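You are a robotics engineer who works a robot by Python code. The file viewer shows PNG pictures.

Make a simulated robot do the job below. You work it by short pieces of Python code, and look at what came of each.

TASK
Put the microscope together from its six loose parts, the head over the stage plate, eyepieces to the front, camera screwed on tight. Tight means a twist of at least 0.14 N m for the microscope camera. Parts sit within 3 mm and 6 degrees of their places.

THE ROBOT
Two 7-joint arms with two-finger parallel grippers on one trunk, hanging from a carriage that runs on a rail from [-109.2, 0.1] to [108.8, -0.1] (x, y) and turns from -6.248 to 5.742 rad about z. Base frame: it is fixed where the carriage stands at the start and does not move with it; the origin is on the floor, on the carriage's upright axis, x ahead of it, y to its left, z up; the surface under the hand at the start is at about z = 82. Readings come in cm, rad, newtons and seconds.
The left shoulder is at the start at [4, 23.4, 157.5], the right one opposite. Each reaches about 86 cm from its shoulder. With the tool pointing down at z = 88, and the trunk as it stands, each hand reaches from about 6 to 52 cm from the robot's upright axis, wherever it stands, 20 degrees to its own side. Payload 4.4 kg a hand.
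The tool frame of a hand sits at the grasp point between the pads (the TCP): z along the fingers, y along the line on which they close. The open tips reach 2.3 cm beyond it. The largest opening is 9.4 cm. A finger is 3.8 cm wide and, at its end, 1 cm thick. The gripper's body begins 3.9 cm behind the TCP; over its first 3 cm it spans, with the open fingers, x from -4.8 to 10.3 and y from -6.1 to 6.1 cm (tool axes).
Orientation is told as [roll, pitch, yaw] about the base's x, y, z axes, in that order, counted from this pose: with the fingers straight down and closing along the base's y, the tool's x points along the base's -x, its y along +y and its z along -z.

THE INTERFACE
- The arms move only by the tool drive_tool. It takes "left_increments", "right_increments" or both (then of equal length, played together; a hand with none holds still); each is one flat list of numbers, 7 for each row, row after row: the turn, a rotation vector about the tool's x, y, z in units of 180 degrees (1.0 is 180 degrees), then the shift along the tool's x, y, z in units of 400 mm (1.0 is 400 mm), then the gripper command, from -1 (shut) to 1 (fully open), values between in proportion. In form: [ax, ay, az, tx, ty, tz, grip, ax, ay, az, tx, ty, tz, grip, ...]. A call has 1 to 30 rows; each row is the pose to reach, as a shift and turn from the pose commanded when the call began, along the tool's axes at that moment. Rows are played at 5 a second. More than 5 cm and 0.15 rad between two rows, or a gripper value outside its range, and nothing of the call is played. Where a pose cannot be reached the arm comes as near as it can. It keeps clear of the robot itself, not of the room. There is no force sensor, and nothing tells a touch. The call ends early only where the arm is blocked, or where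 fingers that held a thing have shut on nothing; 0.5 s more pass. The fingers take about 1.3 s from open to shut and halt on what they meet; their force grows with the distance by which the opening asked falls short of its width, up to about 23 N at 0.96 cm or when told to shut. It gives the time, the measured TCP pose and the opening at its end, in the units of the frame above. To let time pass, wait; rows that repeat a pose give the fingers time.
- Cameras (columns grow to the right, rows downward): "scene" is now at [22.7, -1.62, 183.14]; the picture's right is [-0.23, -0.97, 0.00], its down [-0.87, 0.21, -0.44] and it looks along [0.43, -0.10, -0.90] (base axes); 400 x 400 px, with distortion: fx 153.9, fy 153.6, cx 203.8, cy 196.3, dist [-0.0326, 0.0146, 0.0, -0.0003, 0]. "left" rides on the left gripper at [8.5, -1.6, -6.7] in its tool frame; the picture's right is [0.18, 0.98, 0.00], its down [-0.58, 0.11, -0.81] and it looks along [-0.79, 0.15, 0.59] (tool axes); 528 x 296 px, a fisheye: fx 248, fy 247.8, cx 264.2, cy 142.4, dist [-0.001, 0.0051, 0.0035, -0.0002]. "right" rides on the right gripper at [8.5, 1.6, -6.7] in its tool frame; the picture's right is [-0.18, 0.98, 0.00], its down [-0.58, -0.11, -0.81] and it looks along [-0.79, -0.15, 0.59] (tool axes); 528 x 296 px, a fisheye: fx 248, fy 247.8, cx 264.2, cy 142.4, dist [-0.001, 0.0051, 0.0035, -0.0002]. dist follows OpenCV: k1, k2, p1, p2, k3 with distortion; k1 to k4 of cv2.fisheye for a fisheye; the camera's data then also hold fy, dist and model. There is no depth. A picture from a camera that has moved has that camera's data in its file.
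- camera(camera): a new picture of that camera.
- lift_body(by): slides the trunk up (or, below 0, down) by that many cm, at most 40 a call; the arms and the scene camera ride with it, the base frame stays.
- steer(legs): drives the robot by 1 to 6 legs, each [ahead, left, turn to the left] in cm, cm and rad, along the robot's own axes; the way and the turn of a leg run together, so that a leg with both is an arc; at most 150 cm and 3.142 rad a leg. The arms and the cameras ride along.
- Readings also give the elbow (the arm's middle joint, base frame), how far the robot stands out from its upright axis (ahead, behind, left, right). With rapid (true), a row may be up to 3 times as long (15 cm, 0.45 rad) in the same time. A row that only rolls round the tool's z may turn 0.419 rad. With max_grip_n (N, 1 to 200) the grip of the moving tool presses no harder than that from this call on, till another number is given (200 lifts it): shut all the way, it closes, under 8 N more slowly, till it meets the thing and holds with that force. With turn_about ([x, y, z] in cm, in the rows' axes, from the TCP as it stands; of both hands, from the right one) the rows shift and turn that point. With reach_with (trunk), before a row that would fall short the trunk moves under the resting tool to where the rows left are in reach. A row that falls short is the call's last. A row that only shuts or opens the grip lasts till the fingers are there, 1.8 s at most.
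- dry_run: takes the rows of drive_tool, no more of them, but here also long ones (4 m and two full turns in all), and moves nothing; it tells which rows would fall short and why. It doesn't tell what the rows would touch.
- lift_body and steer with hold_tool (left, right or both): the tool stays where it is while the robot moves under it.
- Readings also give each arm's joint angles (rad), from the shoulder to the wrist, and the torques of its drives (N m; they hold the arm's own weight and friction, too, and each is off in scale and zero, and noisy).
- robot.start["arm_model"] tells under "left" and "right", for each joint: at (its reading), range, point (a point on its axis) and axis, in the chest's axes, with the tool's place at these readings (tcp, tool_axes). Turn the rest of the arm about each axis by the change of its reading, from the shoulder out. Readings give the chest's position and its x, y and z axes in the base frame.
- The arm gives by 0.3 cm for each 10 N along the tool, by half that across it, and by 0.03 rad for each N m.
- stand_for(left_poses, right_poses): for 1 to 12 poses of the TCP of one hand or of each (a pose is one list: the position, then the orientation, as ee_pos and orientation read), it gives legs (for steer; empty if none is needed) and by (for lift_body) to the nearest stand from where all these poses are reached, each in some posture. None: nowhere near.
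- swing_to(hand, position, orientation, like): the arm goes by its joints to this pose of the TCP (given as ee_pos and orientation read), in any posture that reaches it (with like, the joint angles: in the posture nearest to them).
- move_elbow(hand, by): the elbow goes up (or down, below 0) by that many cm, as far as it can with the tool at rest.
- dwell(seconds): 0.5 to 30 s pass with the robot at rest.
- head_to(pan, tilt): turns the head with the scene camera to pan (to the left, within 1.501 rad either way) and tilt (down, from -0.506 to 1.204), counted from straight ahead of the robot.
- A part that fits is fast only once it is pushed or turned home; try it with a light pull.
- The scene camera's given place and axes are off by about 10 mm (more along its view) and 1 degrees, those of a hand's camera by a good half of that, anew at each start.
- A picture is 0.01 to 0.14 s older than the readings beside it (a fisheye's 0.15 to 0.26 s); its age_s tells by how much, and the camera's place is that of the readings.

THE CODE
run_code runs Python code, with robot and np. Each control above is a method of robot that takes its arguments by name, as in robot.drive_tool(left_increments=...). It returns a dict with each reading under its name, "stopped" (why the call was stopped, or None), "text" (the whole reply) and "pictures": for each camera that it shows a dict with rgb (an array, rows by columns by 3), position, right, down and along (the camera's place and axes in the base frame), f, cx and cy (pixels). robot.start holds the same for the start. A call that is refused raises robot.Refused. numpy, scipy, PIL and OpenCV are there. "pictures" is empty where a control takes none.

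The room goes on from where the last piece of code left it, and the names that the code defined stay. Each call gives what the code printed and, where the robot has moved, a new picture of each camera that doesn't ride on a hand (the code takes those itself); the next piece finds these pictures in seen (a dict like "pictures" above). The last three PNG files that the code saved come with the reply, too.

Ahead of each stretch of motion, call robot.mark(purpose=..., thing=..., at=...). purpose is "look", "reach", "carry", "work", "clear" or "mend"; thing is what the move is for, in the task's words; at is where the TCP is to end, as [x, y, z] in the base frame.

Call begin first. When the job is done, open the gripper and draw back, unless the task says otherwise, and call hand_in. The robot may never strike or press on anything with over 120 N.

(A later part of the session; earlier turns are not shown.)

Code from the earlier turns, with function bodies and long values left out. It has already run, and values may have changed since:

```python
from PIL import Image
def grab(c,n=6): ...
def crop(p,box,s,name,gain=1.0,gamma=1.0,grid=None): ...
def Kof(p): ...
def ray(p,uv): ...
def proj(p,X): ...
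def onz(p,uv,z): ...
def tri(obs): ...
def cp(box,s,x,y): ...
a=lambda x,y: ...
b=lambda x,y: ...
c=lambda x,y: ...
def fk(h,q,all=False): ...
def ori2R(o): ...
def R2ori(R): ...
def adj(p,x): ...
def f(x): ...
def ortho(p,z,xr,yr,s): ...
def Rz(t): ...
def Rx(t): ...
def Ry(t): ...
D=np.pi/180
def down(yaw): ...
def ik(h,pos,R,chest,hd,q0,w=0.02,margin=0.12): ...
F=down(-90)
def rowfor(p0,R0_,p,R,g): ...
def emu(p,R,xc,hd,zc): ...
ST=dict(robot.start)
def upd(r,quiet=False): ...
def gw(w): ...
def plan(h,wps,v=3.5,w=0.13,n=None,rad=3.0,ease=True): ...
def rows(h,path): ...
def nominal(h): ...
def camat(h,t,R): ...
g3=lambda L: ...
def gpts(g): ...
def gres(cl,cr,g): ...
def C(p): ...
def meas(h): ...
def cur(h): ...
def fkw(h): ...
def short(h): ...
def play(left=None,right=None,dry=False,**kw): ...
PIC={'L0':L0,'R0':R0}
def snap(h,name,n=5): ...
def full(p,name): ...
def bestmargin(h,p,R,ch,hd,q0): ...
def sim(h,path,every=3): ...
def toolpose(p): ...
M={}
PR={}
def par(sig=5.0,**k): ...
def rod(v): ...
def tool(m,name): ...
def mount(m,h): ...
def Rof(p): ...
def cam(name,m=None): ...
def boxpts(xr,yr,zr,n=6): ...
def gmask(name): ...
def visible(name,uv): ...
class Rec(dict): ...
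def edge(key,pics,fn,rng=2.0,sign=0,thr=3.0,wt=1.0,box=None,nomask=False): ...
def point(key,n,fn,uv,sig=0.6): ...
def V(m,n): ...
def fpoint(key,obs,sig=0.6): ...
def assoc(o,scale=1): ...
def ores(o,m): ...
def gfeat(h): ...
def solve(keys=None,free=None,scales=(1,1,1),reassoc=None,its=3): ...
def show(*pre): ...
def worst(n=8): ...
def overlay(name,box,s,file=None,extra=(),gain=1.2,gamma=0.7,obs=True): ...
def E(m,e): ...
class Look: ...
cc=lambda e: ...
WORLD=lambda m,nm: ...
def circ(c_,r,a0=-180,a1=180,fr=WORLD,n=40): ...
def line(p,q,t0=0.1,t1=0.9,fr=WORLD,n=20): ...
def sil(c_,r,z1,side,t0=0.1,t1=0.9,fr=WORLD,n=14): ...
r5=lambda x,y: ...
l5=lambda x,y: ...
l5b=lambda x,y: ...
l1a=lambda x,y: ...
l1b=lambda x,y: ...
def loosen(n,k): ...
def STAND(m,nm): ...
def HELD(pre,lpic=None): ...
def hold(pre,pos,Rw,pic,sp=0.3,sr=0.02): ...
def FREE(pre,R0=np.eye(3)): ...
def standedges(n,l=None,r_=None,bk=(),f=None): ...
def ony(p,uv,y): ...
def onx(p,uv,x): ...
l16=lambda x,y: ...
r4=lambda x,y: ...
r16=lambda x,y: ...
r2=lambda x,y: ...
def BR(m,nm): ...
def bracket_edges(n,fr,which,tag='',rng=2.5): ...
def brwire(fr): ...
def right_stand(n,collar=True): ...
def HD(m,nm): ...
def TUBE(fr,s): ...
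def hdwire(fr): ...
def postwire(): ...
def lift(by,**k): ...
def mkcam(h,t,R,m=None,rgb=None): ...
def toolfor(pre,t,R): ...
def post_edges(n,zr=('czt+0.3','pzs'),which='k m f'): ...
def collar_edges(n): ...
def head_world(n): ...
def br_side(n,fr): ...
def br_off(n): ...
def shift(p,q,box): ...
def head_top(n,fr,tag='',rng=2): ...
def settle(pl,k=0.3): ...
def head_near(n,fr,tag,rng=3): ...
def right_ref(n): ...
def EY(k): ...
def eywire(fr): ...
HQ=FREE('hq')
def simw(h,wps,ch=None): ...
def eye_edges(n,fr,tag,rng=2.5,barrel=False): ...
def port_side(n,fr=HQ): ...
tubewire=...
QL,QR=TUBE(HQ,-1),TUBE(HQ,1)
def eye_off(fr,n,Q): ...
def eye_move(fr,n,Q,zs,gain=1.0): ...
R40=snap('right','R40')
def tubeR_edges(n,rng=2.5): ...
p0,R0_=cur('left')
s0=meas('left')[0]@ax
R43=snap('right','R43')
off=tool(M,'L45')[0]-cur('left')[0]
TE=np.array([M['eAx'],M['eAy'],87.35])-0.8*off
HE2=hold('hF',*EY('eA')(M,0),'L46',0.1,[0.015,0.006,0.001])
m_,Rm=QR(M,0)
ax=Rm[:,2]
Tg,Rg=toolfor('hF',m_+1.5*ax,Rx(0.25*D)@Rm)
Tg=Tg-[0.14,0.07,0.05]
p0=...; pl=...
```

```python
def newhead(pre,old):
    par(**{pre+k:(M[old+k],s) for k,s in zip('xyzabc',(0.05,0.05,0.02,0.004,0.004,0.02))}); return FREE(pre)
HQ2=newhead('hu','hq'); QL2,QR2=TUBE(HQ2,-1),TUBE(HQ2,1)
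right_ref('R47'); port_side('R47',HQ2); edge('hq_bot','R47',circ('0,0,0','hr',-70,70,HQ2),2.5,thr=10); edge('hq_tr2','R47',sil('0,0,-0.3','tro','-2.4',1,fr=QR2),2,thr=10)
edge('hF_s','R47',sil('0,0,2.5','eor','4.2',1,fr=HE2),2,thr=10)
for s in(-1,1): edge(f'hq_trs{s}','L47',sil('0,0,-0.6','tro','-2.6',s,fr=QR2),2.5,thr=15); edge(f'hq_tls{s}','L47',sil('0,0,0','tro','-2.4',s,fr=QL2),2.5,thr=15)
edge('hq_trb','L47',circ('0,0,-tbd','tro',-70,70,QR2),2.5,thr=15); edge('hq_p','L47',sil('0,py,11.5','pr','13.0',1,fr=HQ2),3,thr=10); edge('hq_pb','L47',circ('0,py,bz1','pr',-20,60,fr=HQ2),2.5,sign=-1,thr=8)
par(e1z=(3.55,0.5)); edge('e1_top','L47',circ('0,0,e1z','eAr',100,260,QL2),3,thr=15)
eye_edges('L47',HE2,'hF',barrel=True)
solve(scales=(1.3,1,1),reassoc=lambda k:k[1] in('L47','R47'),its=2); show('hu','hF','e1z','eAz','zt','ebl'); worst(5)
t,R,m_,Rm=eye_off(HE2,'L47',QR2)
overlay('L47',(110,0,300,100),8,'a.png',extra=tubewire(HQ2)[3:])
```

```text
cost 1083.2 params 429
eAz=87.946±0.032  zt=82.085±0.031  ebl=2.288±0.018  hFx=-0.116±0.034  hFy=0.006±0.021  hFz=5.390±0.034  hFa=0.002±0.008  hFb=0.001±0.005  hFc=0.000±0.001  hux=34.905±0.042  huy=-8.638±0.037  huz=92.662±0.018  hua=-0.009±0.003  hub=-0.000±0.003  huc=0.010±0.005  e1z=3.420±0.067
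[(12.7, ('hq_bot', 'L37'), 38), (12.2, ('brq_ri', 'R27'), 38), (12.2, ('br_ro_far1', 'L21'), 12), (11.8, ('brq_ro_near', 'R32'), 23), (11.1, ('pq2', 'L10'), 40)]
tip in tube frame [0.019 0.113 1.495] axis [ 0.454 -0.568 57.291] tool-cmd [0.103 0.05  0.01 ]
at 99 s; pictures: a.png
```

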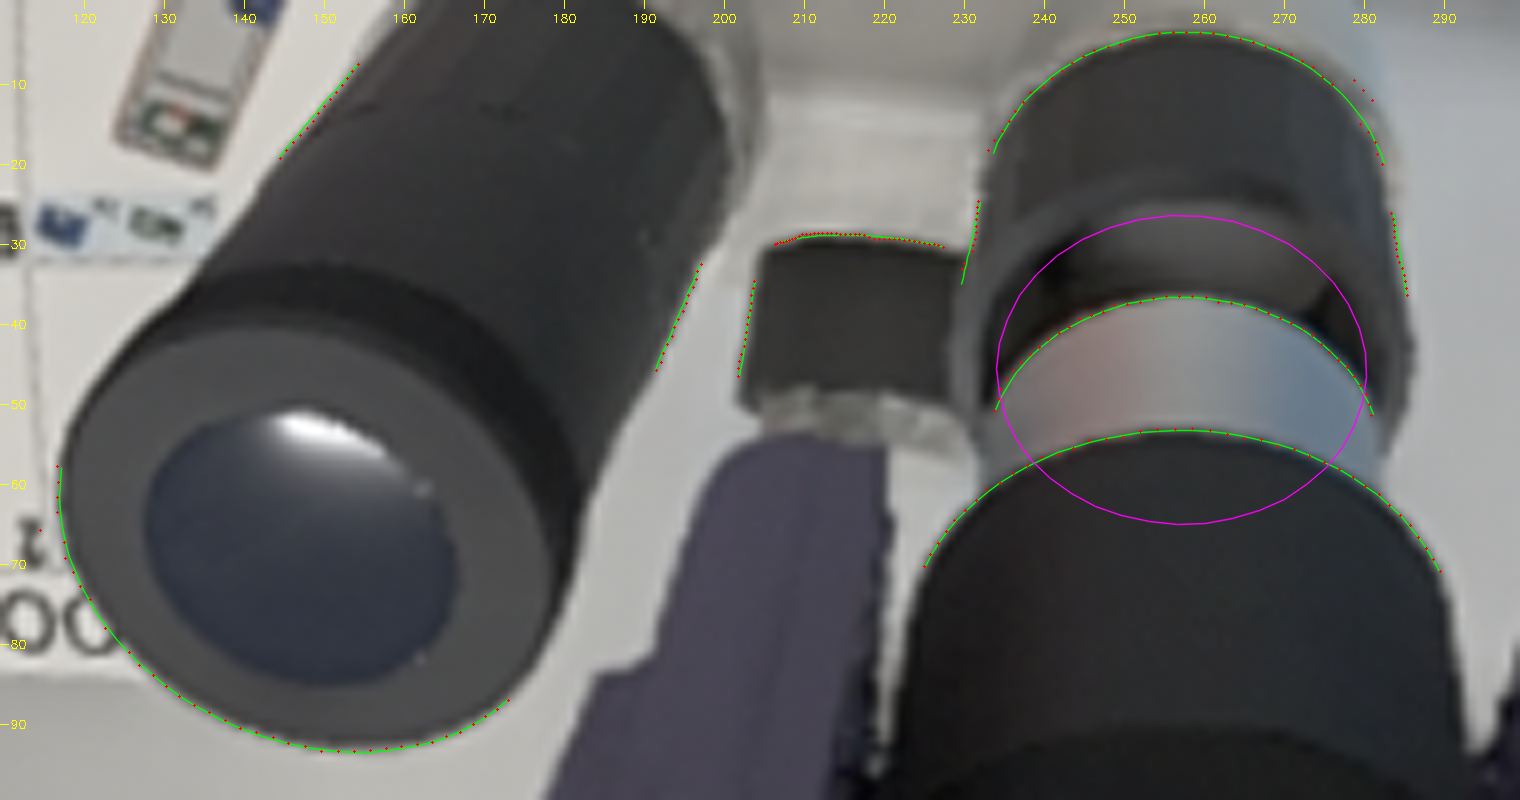

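```python
ax=Rm[:,2]
robot.mark(purpose='work',thing='second eyepiece',at=(cur('left')[0]-3.8*ax).round(1).tolist())
o0=(meas('left')[0]-cur('left')[0])@ax
r=eye_move(HE2,'L47',QR2,[1.15,0.65,0.25,-0.05,-0.35,-0.65],gain=1.15)
lag=(meas('left')[0]-cur('left')[0])@ax-o0; print('lag',lag)
if lag<0.25:
    p0,R0_=cur('left'); r=play(left=[(p0-ax*d,R0_,-1.0) for d in(0.4,0.9,1.35,1.7,1.95)])
    print('lag',(meas('left')[0]-cur('left')[0])@ax-o0)
L48=snap('left','L48'); R48=snap('right','R48'); loosen('L48',2); loosen('R48',3)
eye_off(HE2,'L48',QR2)
overlay('L48',(100,10,320,170),7,'a.png'); overlay('R48',(270,90,390,190),9,'b.png')
```

```text
tip in tube frame [0.019 0.113 1.495] axis [ 0.454 -0.568 57.291] tool-cmd [0.103 0.05  0.01 ]
MSG ["left joints allow a turn about the tool's z of: [4.712, -3.491]"]
left t 100.3 pos [ 37.82   0.48 109.93] ori(deg) [  0.    -44.863 -89.954] w 3.79 | meas-cmd [-0.009 -0.16  -0.112] [0.025 0.055 0.025] 
   q [-0.777, 0.611, -0.738, 2.234, -0.449, -0.545, 0.375] tau [-6.82, 3.38, -1.03, 4.73, 0.16, 0.79, 0.27] elbow [44.59, 41.82, 133.02] chest [24.53, -0.13, 157.52]
lag -0.1595257293730595
MSG ["left joints allow a turn about the tool's z of: [4.712, -3.316]"]
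left t 101.5 pos [ 37.97  -0.42 108.79] ori(deg) [  0.    -44.863 -89.954] w 3.79 | meas-cmd [0.126 0.32  0.125] [0.025 0.055 0.025] 
   q [-0.733, 0.588, -0.754, 2.192, -0.428, -0.541, 0.367] tau [-5.12, 3.14, 0.03, 3.48, 0.12, 0.68, 0.42] elbow [44.29, 40.8, 131.83] chest [24.53, -0.07, 157.54]
lag 0.3470381766757106
tip in tube frame [-0.083  0.01  -2.236] axis [ 0.438 -0.426 57.293] tool-cmd [0.019 0.335 0.238]
at 102 s; pictures: scene, a.png, b.png
```

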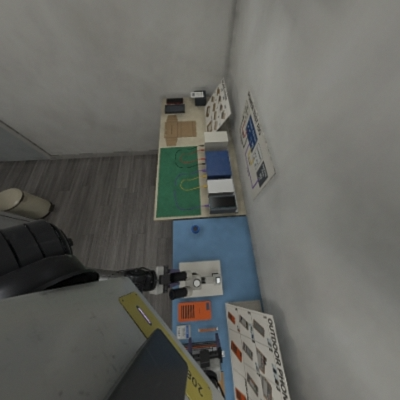

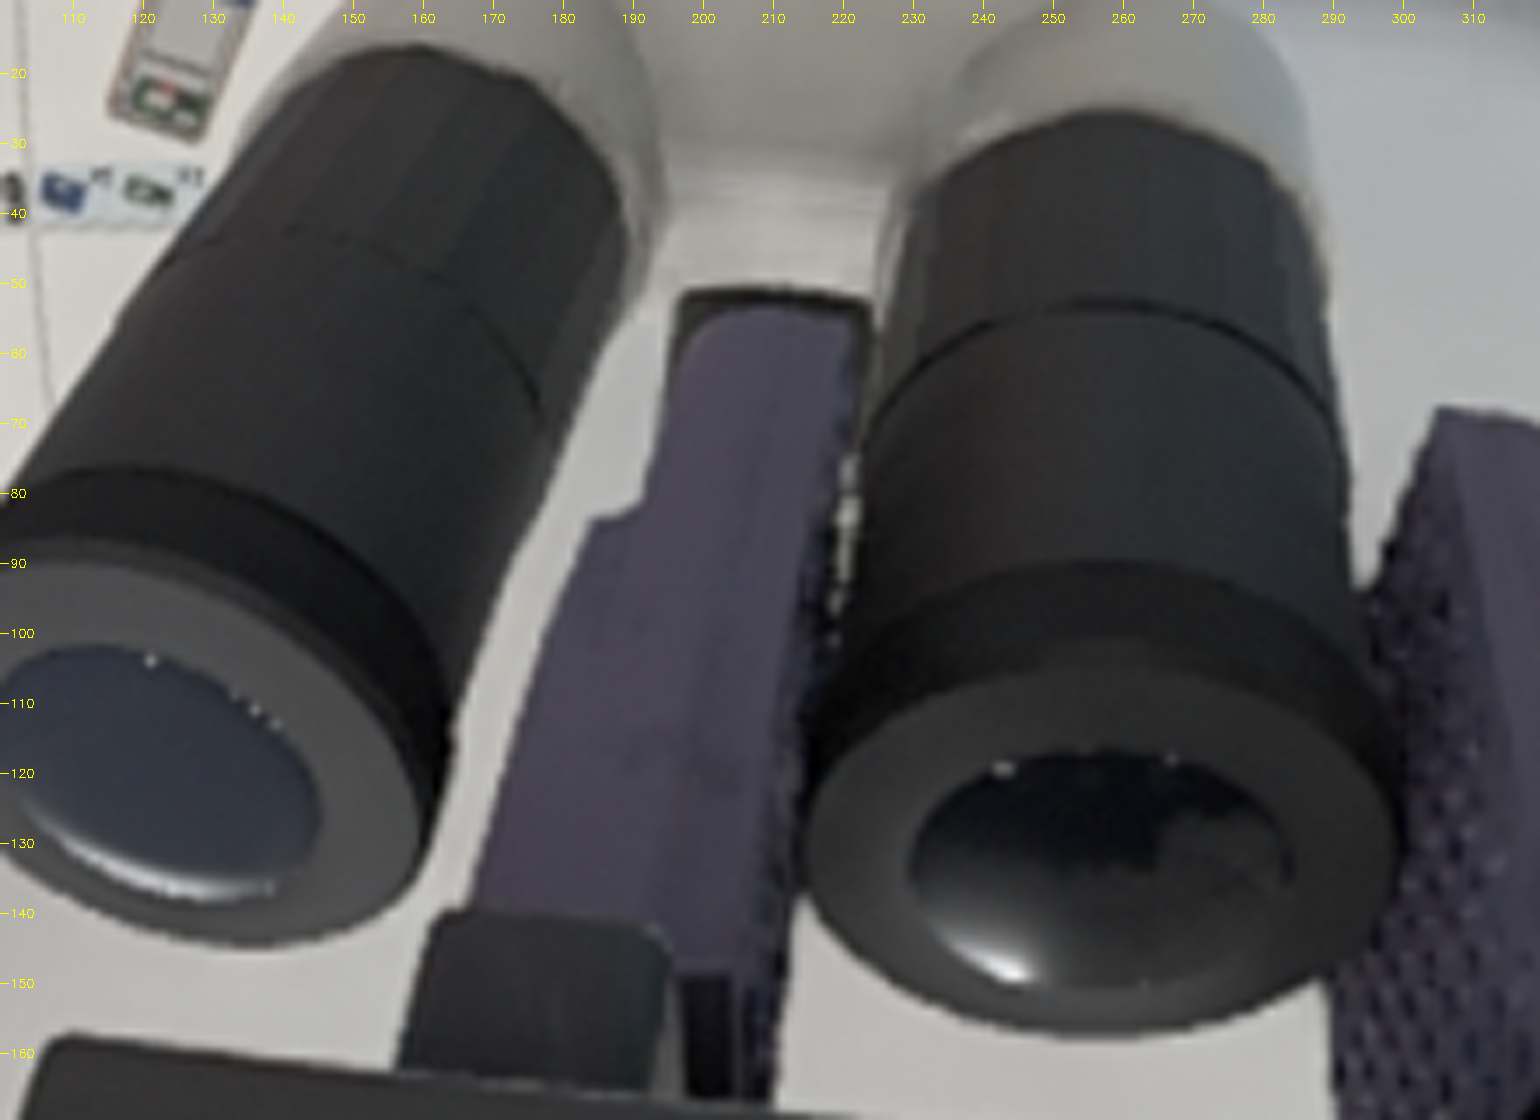

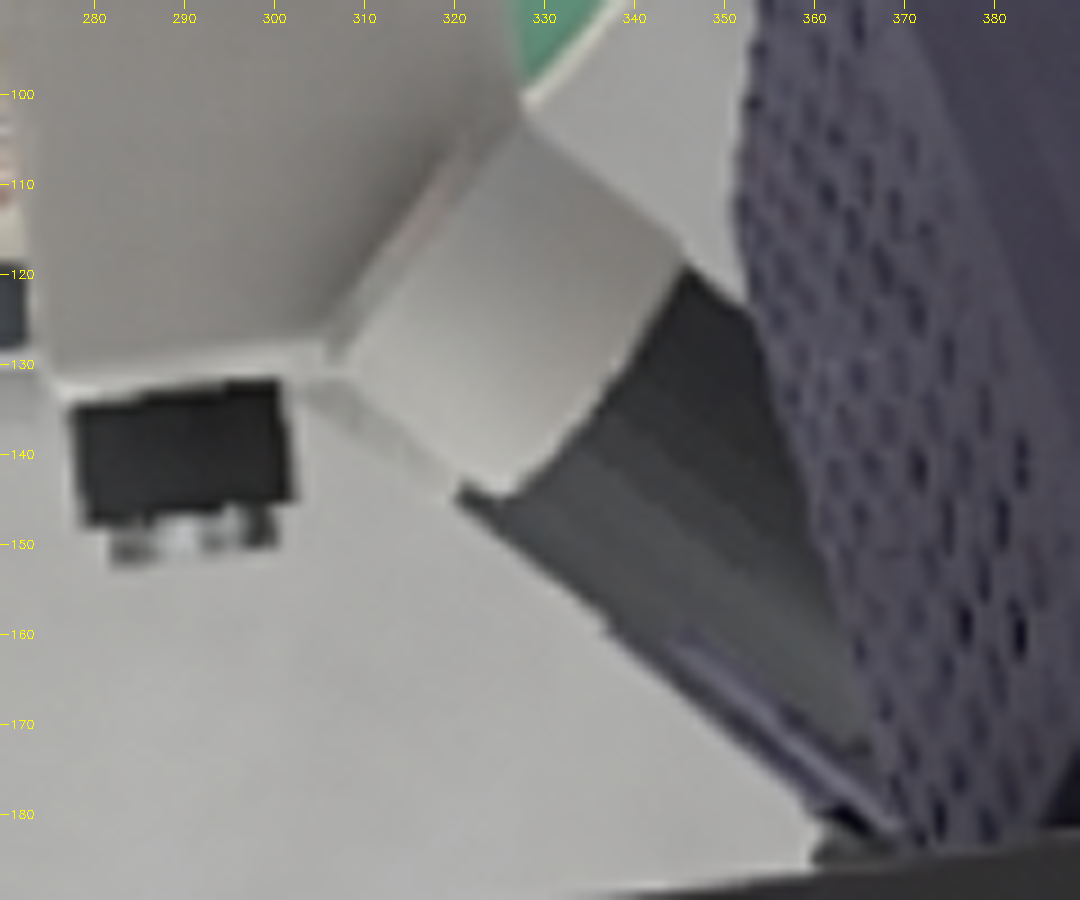

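```python
ims=[]
for n in('L45','L5','L6'):
    ims.append(ortho(cam(n),M['cmz']-0.12,(M['cmx']-3.2,M['cmx']+3.2),(M['cmy']-3.2,M['cmy']+3.2),80)[:510,:510])
Image.fromarray(np.hstack(ims)).save('a.png')
par(cnr=1.55,cnh=1.0,cbr=2.2)
def CM(m,nm): return np.array([m['cmx'],m['cmy'],m['zt']]),np.eye(3)
def cmwire(fr): return [circ('0,0,0','cnr',-90,90,fr),circ('0,0,cnh','cbr',-90,90,fr),circ('0,0,cmz-zt','cmr',fr=fr)]
Image.fromarray(np.hstack([overlay('L5',(365,35,445,130),8,extra=cmwire(CM),obs=False),overlay('R16',(260,45,298,83),20,extra=cmwire(CM),obs=False)])).save('b.png')
```

```text
at 102 s; pictures: a.png, b.png
```

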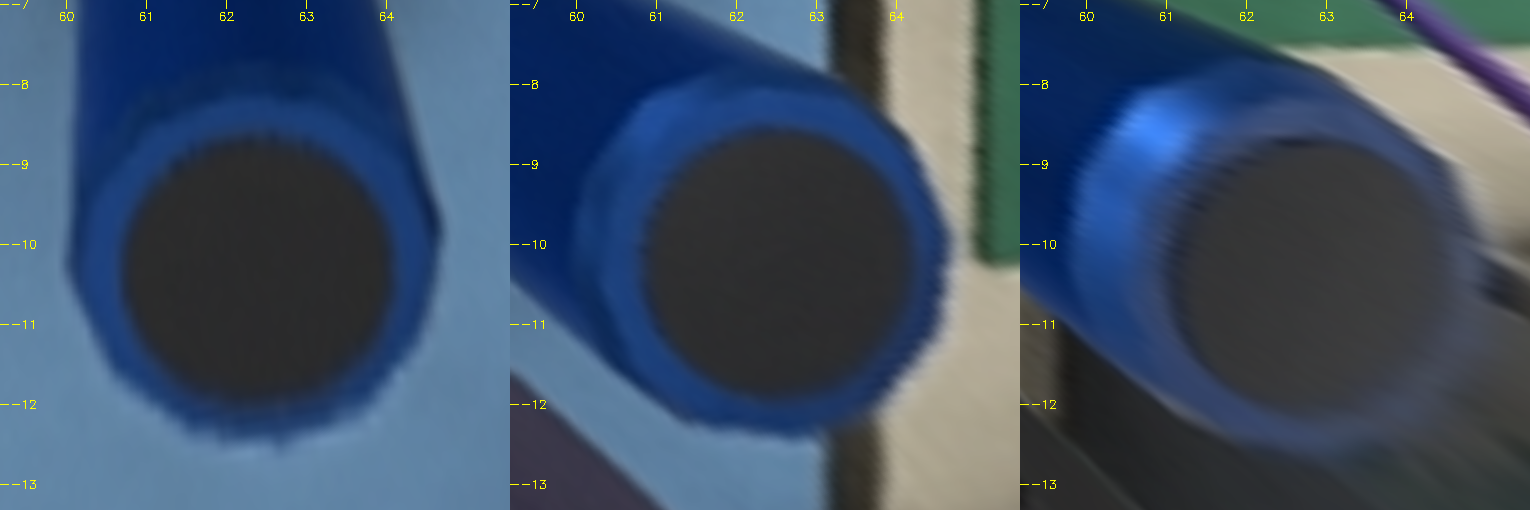

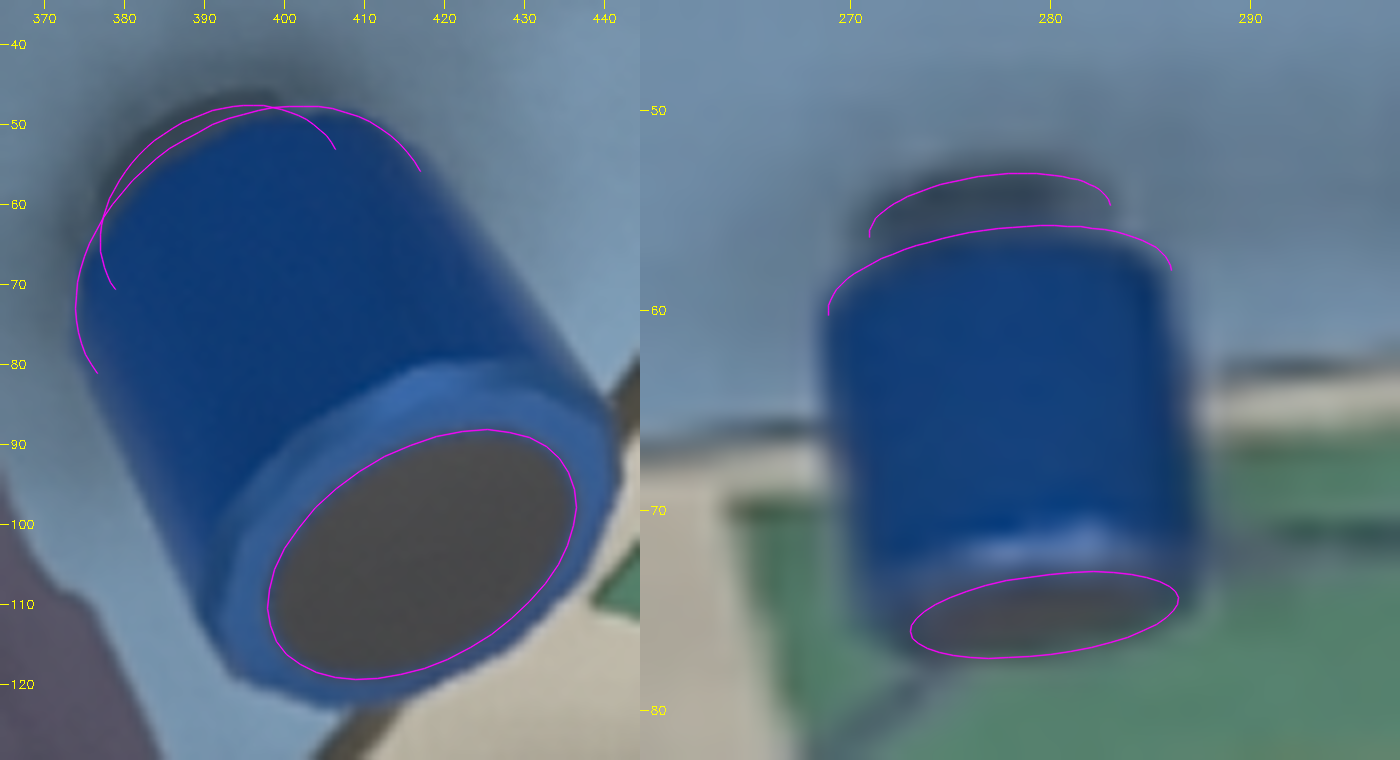

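```python
p0,R0_=cur('left'); pn=p0+0.35*ax
robot.mark(purpose='clear',thing='second eyepiece',at=(pn+5*ax).round(1).tolist())
r=play(left=[(pn,R0_,-1.0),(pn,R0_,gw(4.8))])
L49=snap('left','L49'); R49=snap('right','R49')
TC=np.array([M['cmx'],M['cmy'],86.4])-[0.1,0,-0.03]; RC=down(-37)
robot.mark(purpose='reach',thing='microscope camera',at=TC.round(1).tolist())
pl=settle(plan('left',[(pn+6*ax,R0_,None),((49,3,109),Rx(-28*D)@down(-75),gw(6.8)),(TC+[0,0,8],RC,None),(TC,RC,None)],v=3.3,rad=2.0))
if play(left=pl,dry=True):
    r=play(left=pl); L50=snap('left','L50'); R50=snap('right','R50'); loosen('L50',3); loosen('R50',3)
    overlay('L50',(150,0,380,180),6,'a.png',extra=cmwire(CM)); overlay('R50',(260,70,390,190),9,'b.png'); overlay('L49',(100,10,320,170),6,'c.png')
```

```text
MSG ["left joints allow a turn about the tool's z of: [4.712, -3.316]"]
left t 102.4 pos [ 37.83  -0.61 108.84] ori(deg) [  0.    -44.863 -89.954] w 4.78 | meas-cmd [-0.011 -0.118 -0.072] [0.025 0.055 0.025] 
   q [-0.735, 0.59, -0.752, 2.197, -0.428, -0.545, 0.367] tau [-6.13, 3.02, -0.35, 3.45, 0.08, 0.81, 0.38] elbow [44.45, 40.84, 131.83] chest [24.53, -0.12, 157.52]
dry 18 every row is in reach
MSG ["left joints allow a turn about the tool's z of: [4.712, -2.443]"]
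left t 106.4 pos [ 62.25 -10.21  86.4 ] ori(deg) [  0.115   0.115 -37.013] w 6.9 | meas-cmd [-0.018 -0.062 -0.03 ] [ 0.16   0.023 -0.013] 
   q [0.049, 0.253, -0.569, 1.148, 0.272, -1.072, 0.606] tau [7.86, 1.63, 2.23, 2.78, 0.14, 0.12, 0.29] elbow [52.76, 15.39, 120.72] chest [24.53, -0.12, 157.49]
at 106 s; pictures: scene, a.png, b.png, c.png
```

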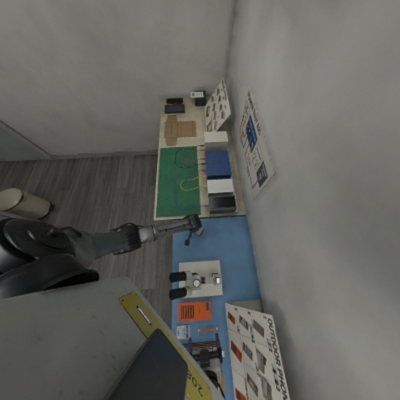

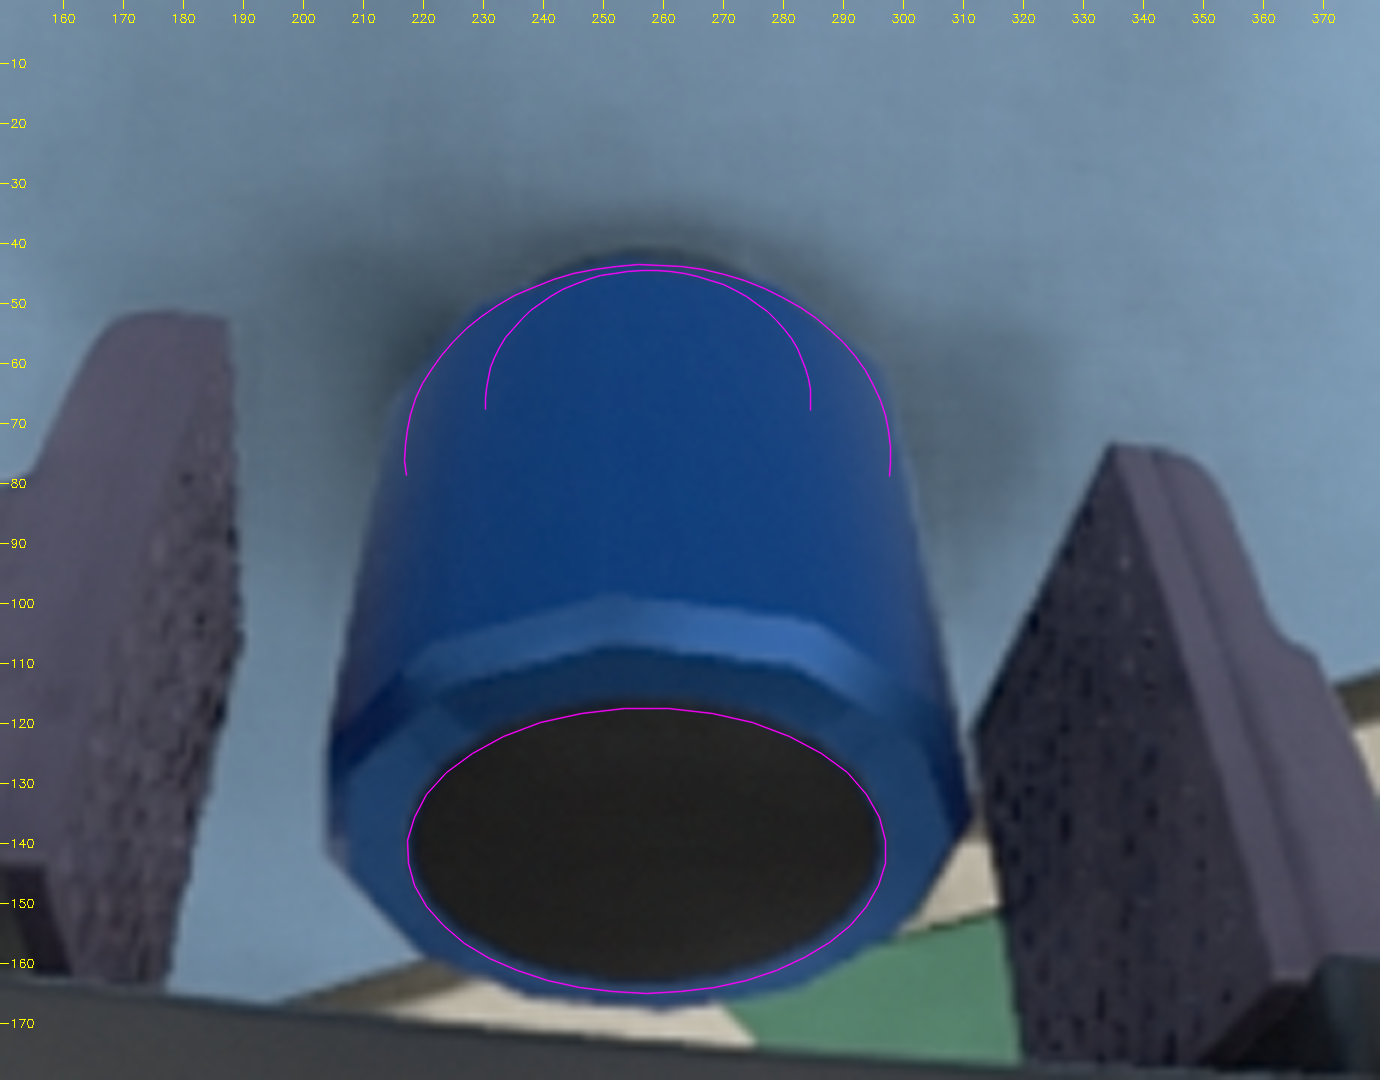

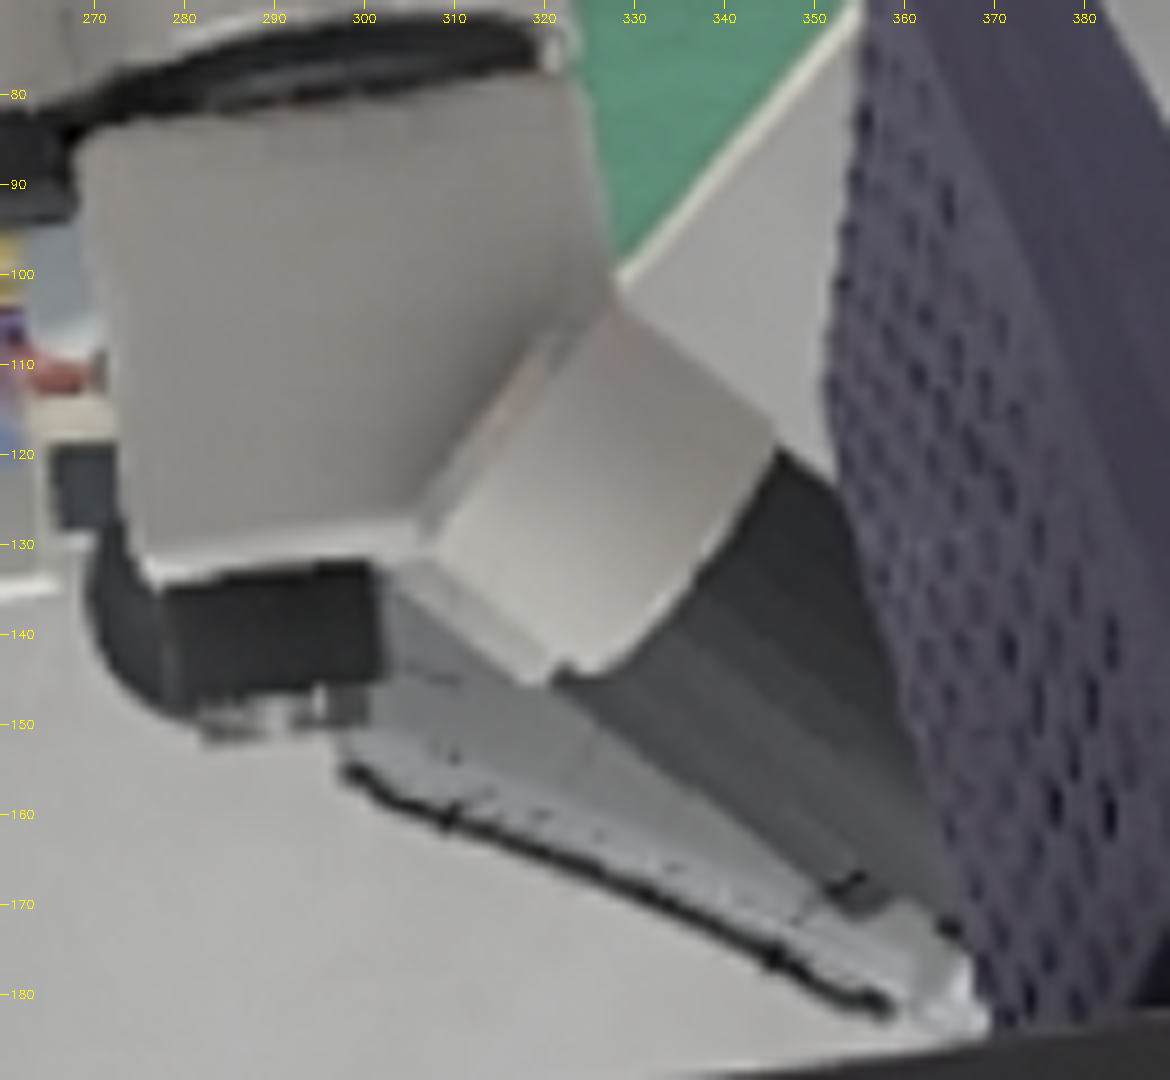

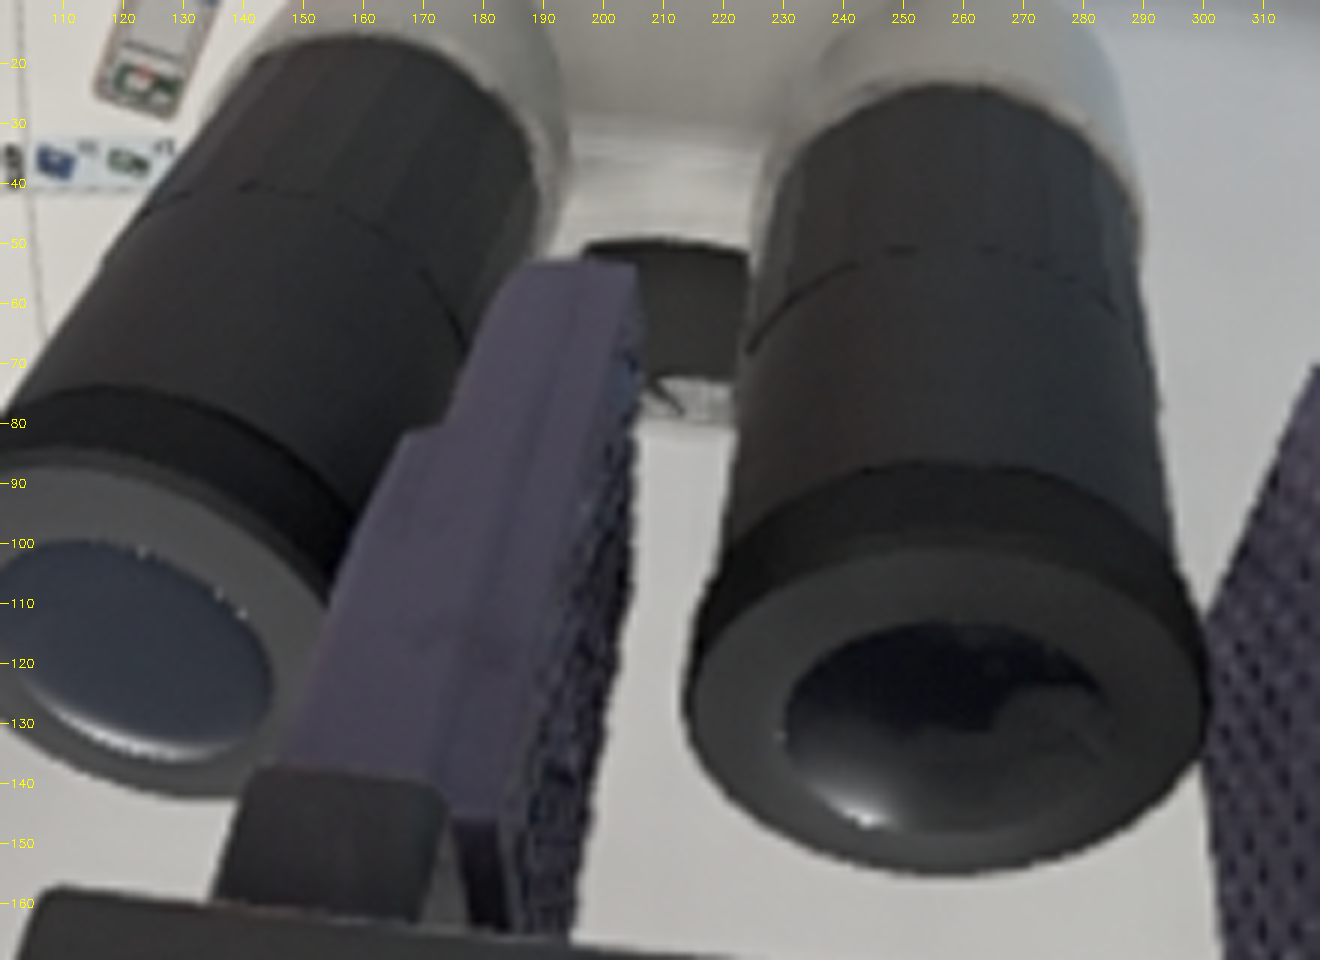

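```python
p0,R0_=cur('left')
r=play(left=[(p0,R0_,-1.0)],max_grip_n=14)
L51=snap('left','L51'); loosen('L51',2)
edge('cm_top','L50 L51',circ('cmx,cmy,cmz','cmr'),3)
solve(scales=(1.2,1),reassoc=lambda k:k[1] in('L50','L51'),its=2); worst(3)
HC=hold('hC',*CM(M,0),'L51',0.07,[0.005,0.005,0.001]); show('hC','L51')
HQ3=newhead('hv','hu')
def PORT(fr): 
    t,R=fr(M,0); return t+R@[0,M['py'],M['tz']],R
pt,Rp=PORT(HQ3); print('port top',pt)
YAW0=40
Tg,Rg=toolfor('hC',pt+[0,0,0.7],Rx(-0.4*D)@Rz((YAW0+37)*D)); print(Tg,R2ori(Rg)/D)
robot.mark(purpose='carry',thing='microscope camera',at=(Tg-[0,0,0.8]).round(1).tolist())
pl=settle(settle(plan('left',[(p0+[0,0,5],None,None),((46,-11.5,111.9),down(15),None),(Tg+[0,0,0.8],Rg,None),(Tg,Rg,None)],v=3.3,rad=4)))
sim('left',pl,4)
if play(left=pl,dry=True) and 4.2<ST['left_width']<4.8:
    r=play(left=pl); L52=snap('left','L52'); R52=snap('right','R52'); loosen('L52',2); loosen('R52',3)
    pw_=[circ('0,py,tz','tr',fr=HQ3),circ('0,py,bz1','pr',-90,90,HQ3)]
    overlay('L52',(150,0,450,180),5,'a.png',extra=cmwire(HC)+pw_); overlay('R52',(255,110,365,195),12,'b.png',extra=cmwire(HC)+pw_)
```

```text
MSG ["left joints allow a turn about the tool's z of: [4.712, -2.443]"]
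left t 108.0 pos [ 62.25 -10.22  86.4 ] ori(deg) [  0.115   0.115 -37.013] w 4.7 | meas-cmd [-0.018 -0.072 -0.03 ] [ 0.16   0.023 -0.013] 
   q [0.049, 0.253, -0.569, 1.148, 0.272, -1.072, 0.606] tau [7.87, 2.29, 2.79, 2.29, 0.26, 0.05, 0.29] elbow [52.76, 15.39, 120.72] chest [24.53, -0.12, 157.49]
cost 1087.0 params 441
[(12.7, ('hq_bot', 'L37'), 38), (12.2, ('brq_ri', 'R27'), 38), (12.2, ('br_ro_far1', 'L21'), 12)]
L51_0=-0.000±0.003  L51_1=-0.000±0.002  L51_2=0.000±0.003  L51_3=-0.000±0.046  L51_4=0.043±0.037  L51_5=-0.023±0.041  hCx=-0.129±0.000  hCy=-0.010±0.000  hCz=4.344±0.000  hCa=0.000±0.000  hCb=0.000±0.000  hCc=0.000±0.000
port top [ 34.917 -10.324 106.426]
[ 34.827 -10.369 111.47 ] [-0.173  0.397 39.955]
0 [ 62.268 -10.148  87.86 ] [ 0.032  0.271 -0.565  1.22   0.274 -1.116  0.616] 0.0 [ 52.968  16.189 121.059]
4 [ 56.885 -10.596  98.204] [-0.138  0.253 -0.489  1.71   0.156 -1.468  0.973] 0.0 [ 48.404  20.323 120.831]
8 [ 48.986 -11.252 108.142] [-0.291  0.072 -0.476  2.066 -0.072 -1.775  1.366] 0.0 [ 39.594  19.868 120.806]
12 [ 38.139 -10.704 112.161] [-0.526 -0.138 -0.609  2.182 -0.4   -1.779  1.783] 0.0 [ 28.     20.181 124.339]
16 [ 34.827 -10.369 111.47 ] [-0.608 -0.178 -0.646  2.149 -0.477 -1.699  1.921] 0.0 [ 25.134  20.91  126.076]
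dry 17 every row is in reach
MSG ["left joints allow a turn about the tool's z of: [6.283, 0.0]"]
left t 111.7 pos [ 34.91 -10.39 111.31] ori(deg) [-0.172  0.344 40.107] w 4.7 | meas-cmd [ 0.083 -0.021 -0.16 ] [ 0.035 -0.04   0.152] 
   q [-0.559, -0.124, -0.686, 2.147, -0.435, -1.737, 1.995] tau [-2.99, -5.04, -2.79, 3.34, 0.35, 0.12, 0.29] elbow [27.49, 21.0, 124.85] chest [24.53, -0.12, 157.52]
at 112 s; pictures: scene, a.png, b.png
```

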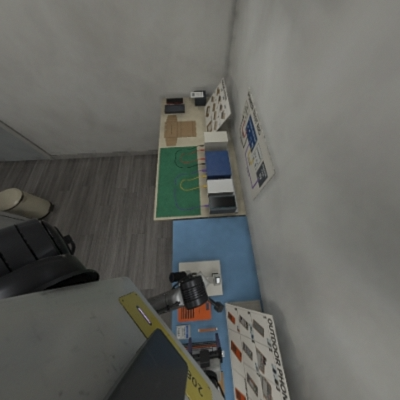

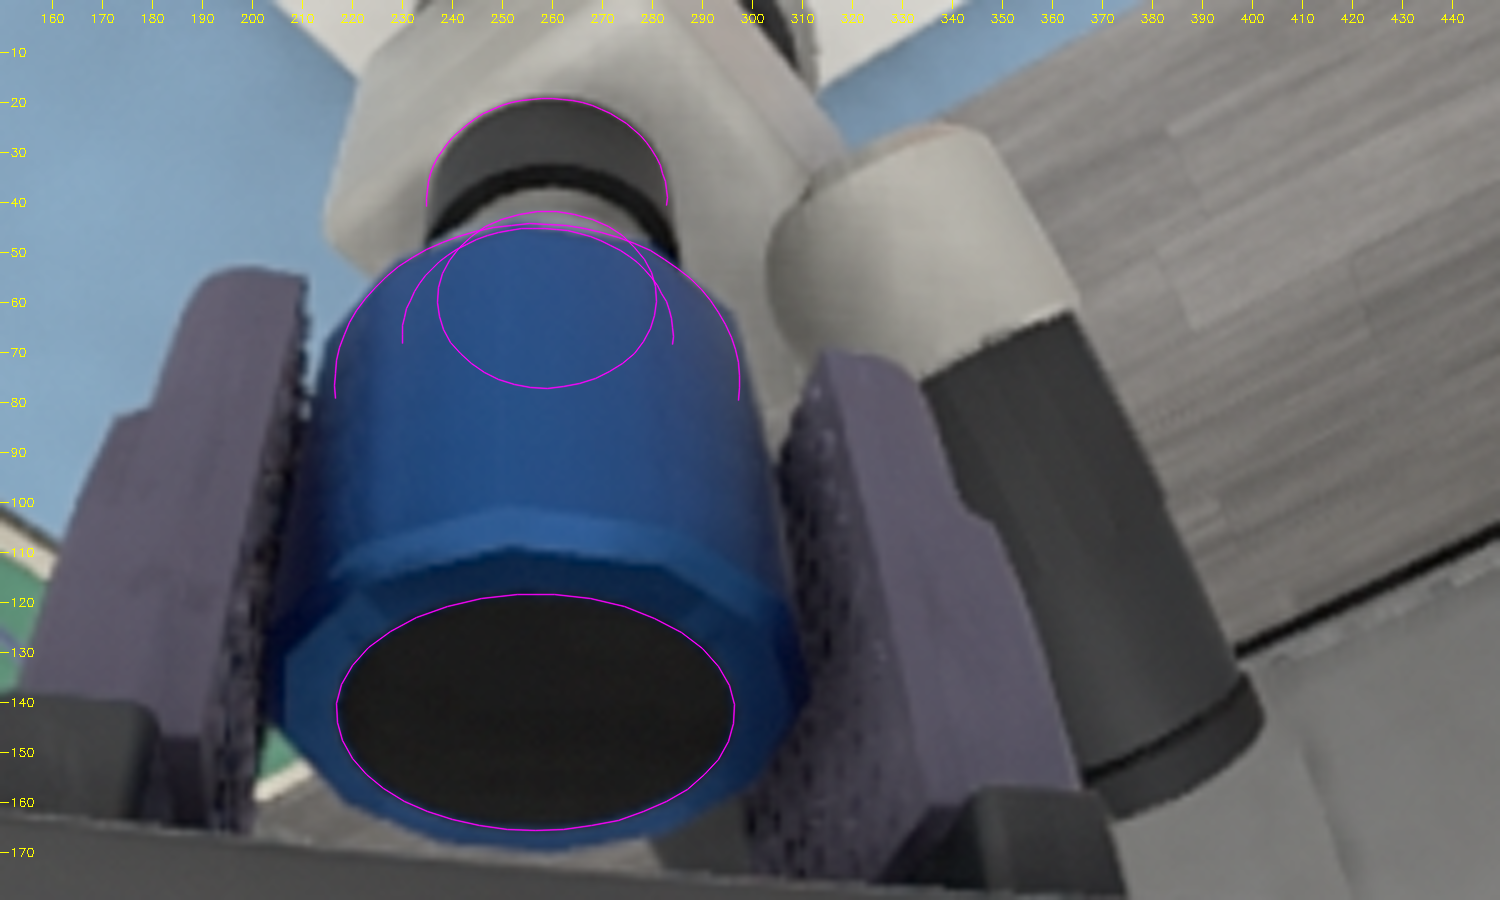

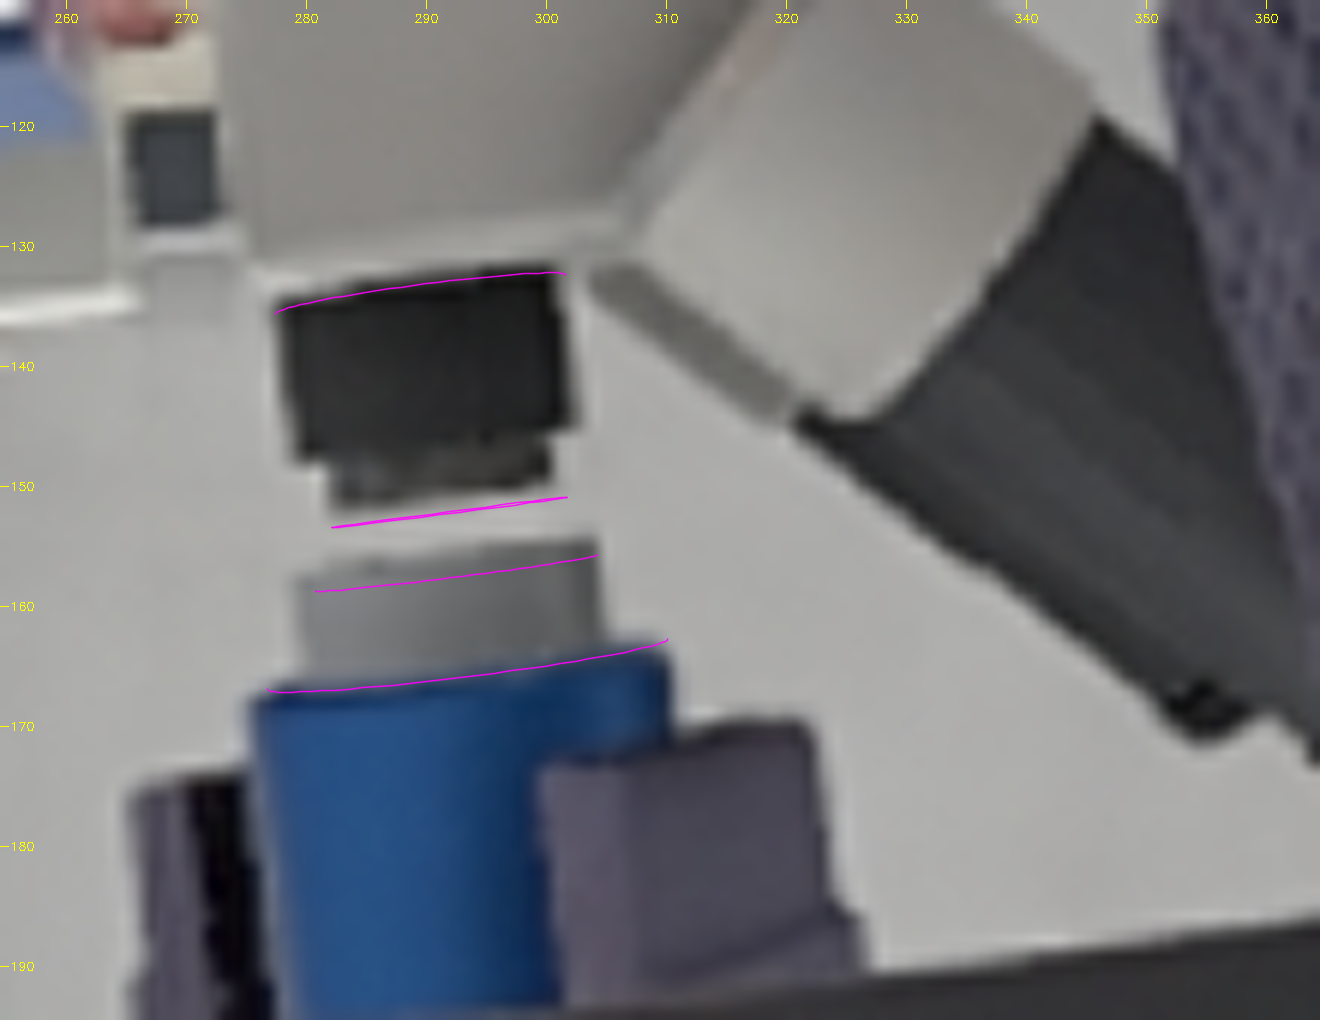

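```python
M['cnr']=1.65; M['cnh']=1.1
right_ref('R52'); port_side('R52',HQ3); edge('hq_bot','R52',circ('0,0,0','hr',-70,70,HQ3),2.5,thr=10)
def port_R(n,fr,fc,top=True):
    if top: edge('hq_pt',n,circ('0,py,tz','tr',110,250,fr),2.5,thr=10)
    if top: edge('hC_nb',n,circ('0,0,0','cnr',110,250,fc),2,thr=6)
    for s in(-1,1): edge(f'hC_n{s}',n,sil('0,0,0.1','cnr','0.9',s,fr=fc,n=8),2,thr=4)
def port_L(n,fr,fc):
    edge('hq_pb',n,circ('0,py,bz1','pr',-75,75,fr=fr),2.5,sign=-1,thr=8); edge('hq_pm',n,circ('0,py,pz','tr',-45,45,fr=fr),2,sign=1,thr=8)
    for s in(-1,1): edge(f'hq_p{s}',n,sil('0,py,11.4','pr','12.3',s,fr=fr),2,thr=10)
    edge('hC_top',n,circ('0,0,cmz-zt','cmr',fr=fc),2.5)
port_R('R52',HQ3,HC); port_L('L52',HQ3,HC)
for s in(-1,1): edge(f'hq_tls{s}','L52',sil('0,0,0','tro','-2.4',s,fr=TUBE(HQ3,-1)),2.5,thr=15)
solve(scales=(1.2,1,1),reassoc=lambda k:k[1] in('L52','R52'),its=2); show('hv','hC','cn','tz','pz','L52'); worst(4)
def cam_off(n):
    t,R=HC(M,n); pt,Rp=PORT(HQ3); print('nut in port frame',Rp.T@(t-pt),'axis',Rp.T@R[:,2]/D,'tool-cmd',tool(M,n)[0]-PIC[n]['cmd'][0],'port',pt,Rp[:,2]/D); return t-pt
dl=cam_off('L52')
overlay('L52',(200,0,420,180),6,'a.png'); overlay('R52',(265,120,320,175),18,'b.png')
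```

```text
cost 1114.5 params 466
tz=13.759±0.026  pz=13.250±0.037  pzt=101.700±0.000  pzs=101.000±0.001  cnr=1.678±0.038  cnh=1.100±0.000  hCx=-0.102±0.043  hCy=-0.018±0.025  hCz=4.348±0.035  hCa=-0.001±0.004  hCb=0.001±0.004  hCc=-0.000±0.001  hvx=34.897±0.041  hvy=-8.664±0.036  hvz=92.662±0.018  hva=-0.008±0.003  hvb=-0.002±0.003  hvc=0.002±0.004  L52_0=0.000±0.002  L52_1=0.000±0.002  L52_2=0.000±0.003  L52_3=0.029±0.054  L52_4=-0.042±0.044  L52_5=-0.054±0.046
[(12.7, ('hq_bot', 'L37'), 38), (12.3, ('brq_ri', 'R27'), 38), (12.2, ('br_ro_far1', 'L21'), 12), (11.8, ('brq_ro_near', 'R32'), 23)]
nut in port frame [ 0.19  -0.033  0.595] axis [ 0.017 -0.03  57.296] tool-cmd [ 0.161 -0.044 -0.092] port [ 34.878 -10.359 106.434] [-0.095  0.444 57.294]
at 112 s; pictures: a.png, b.png
```

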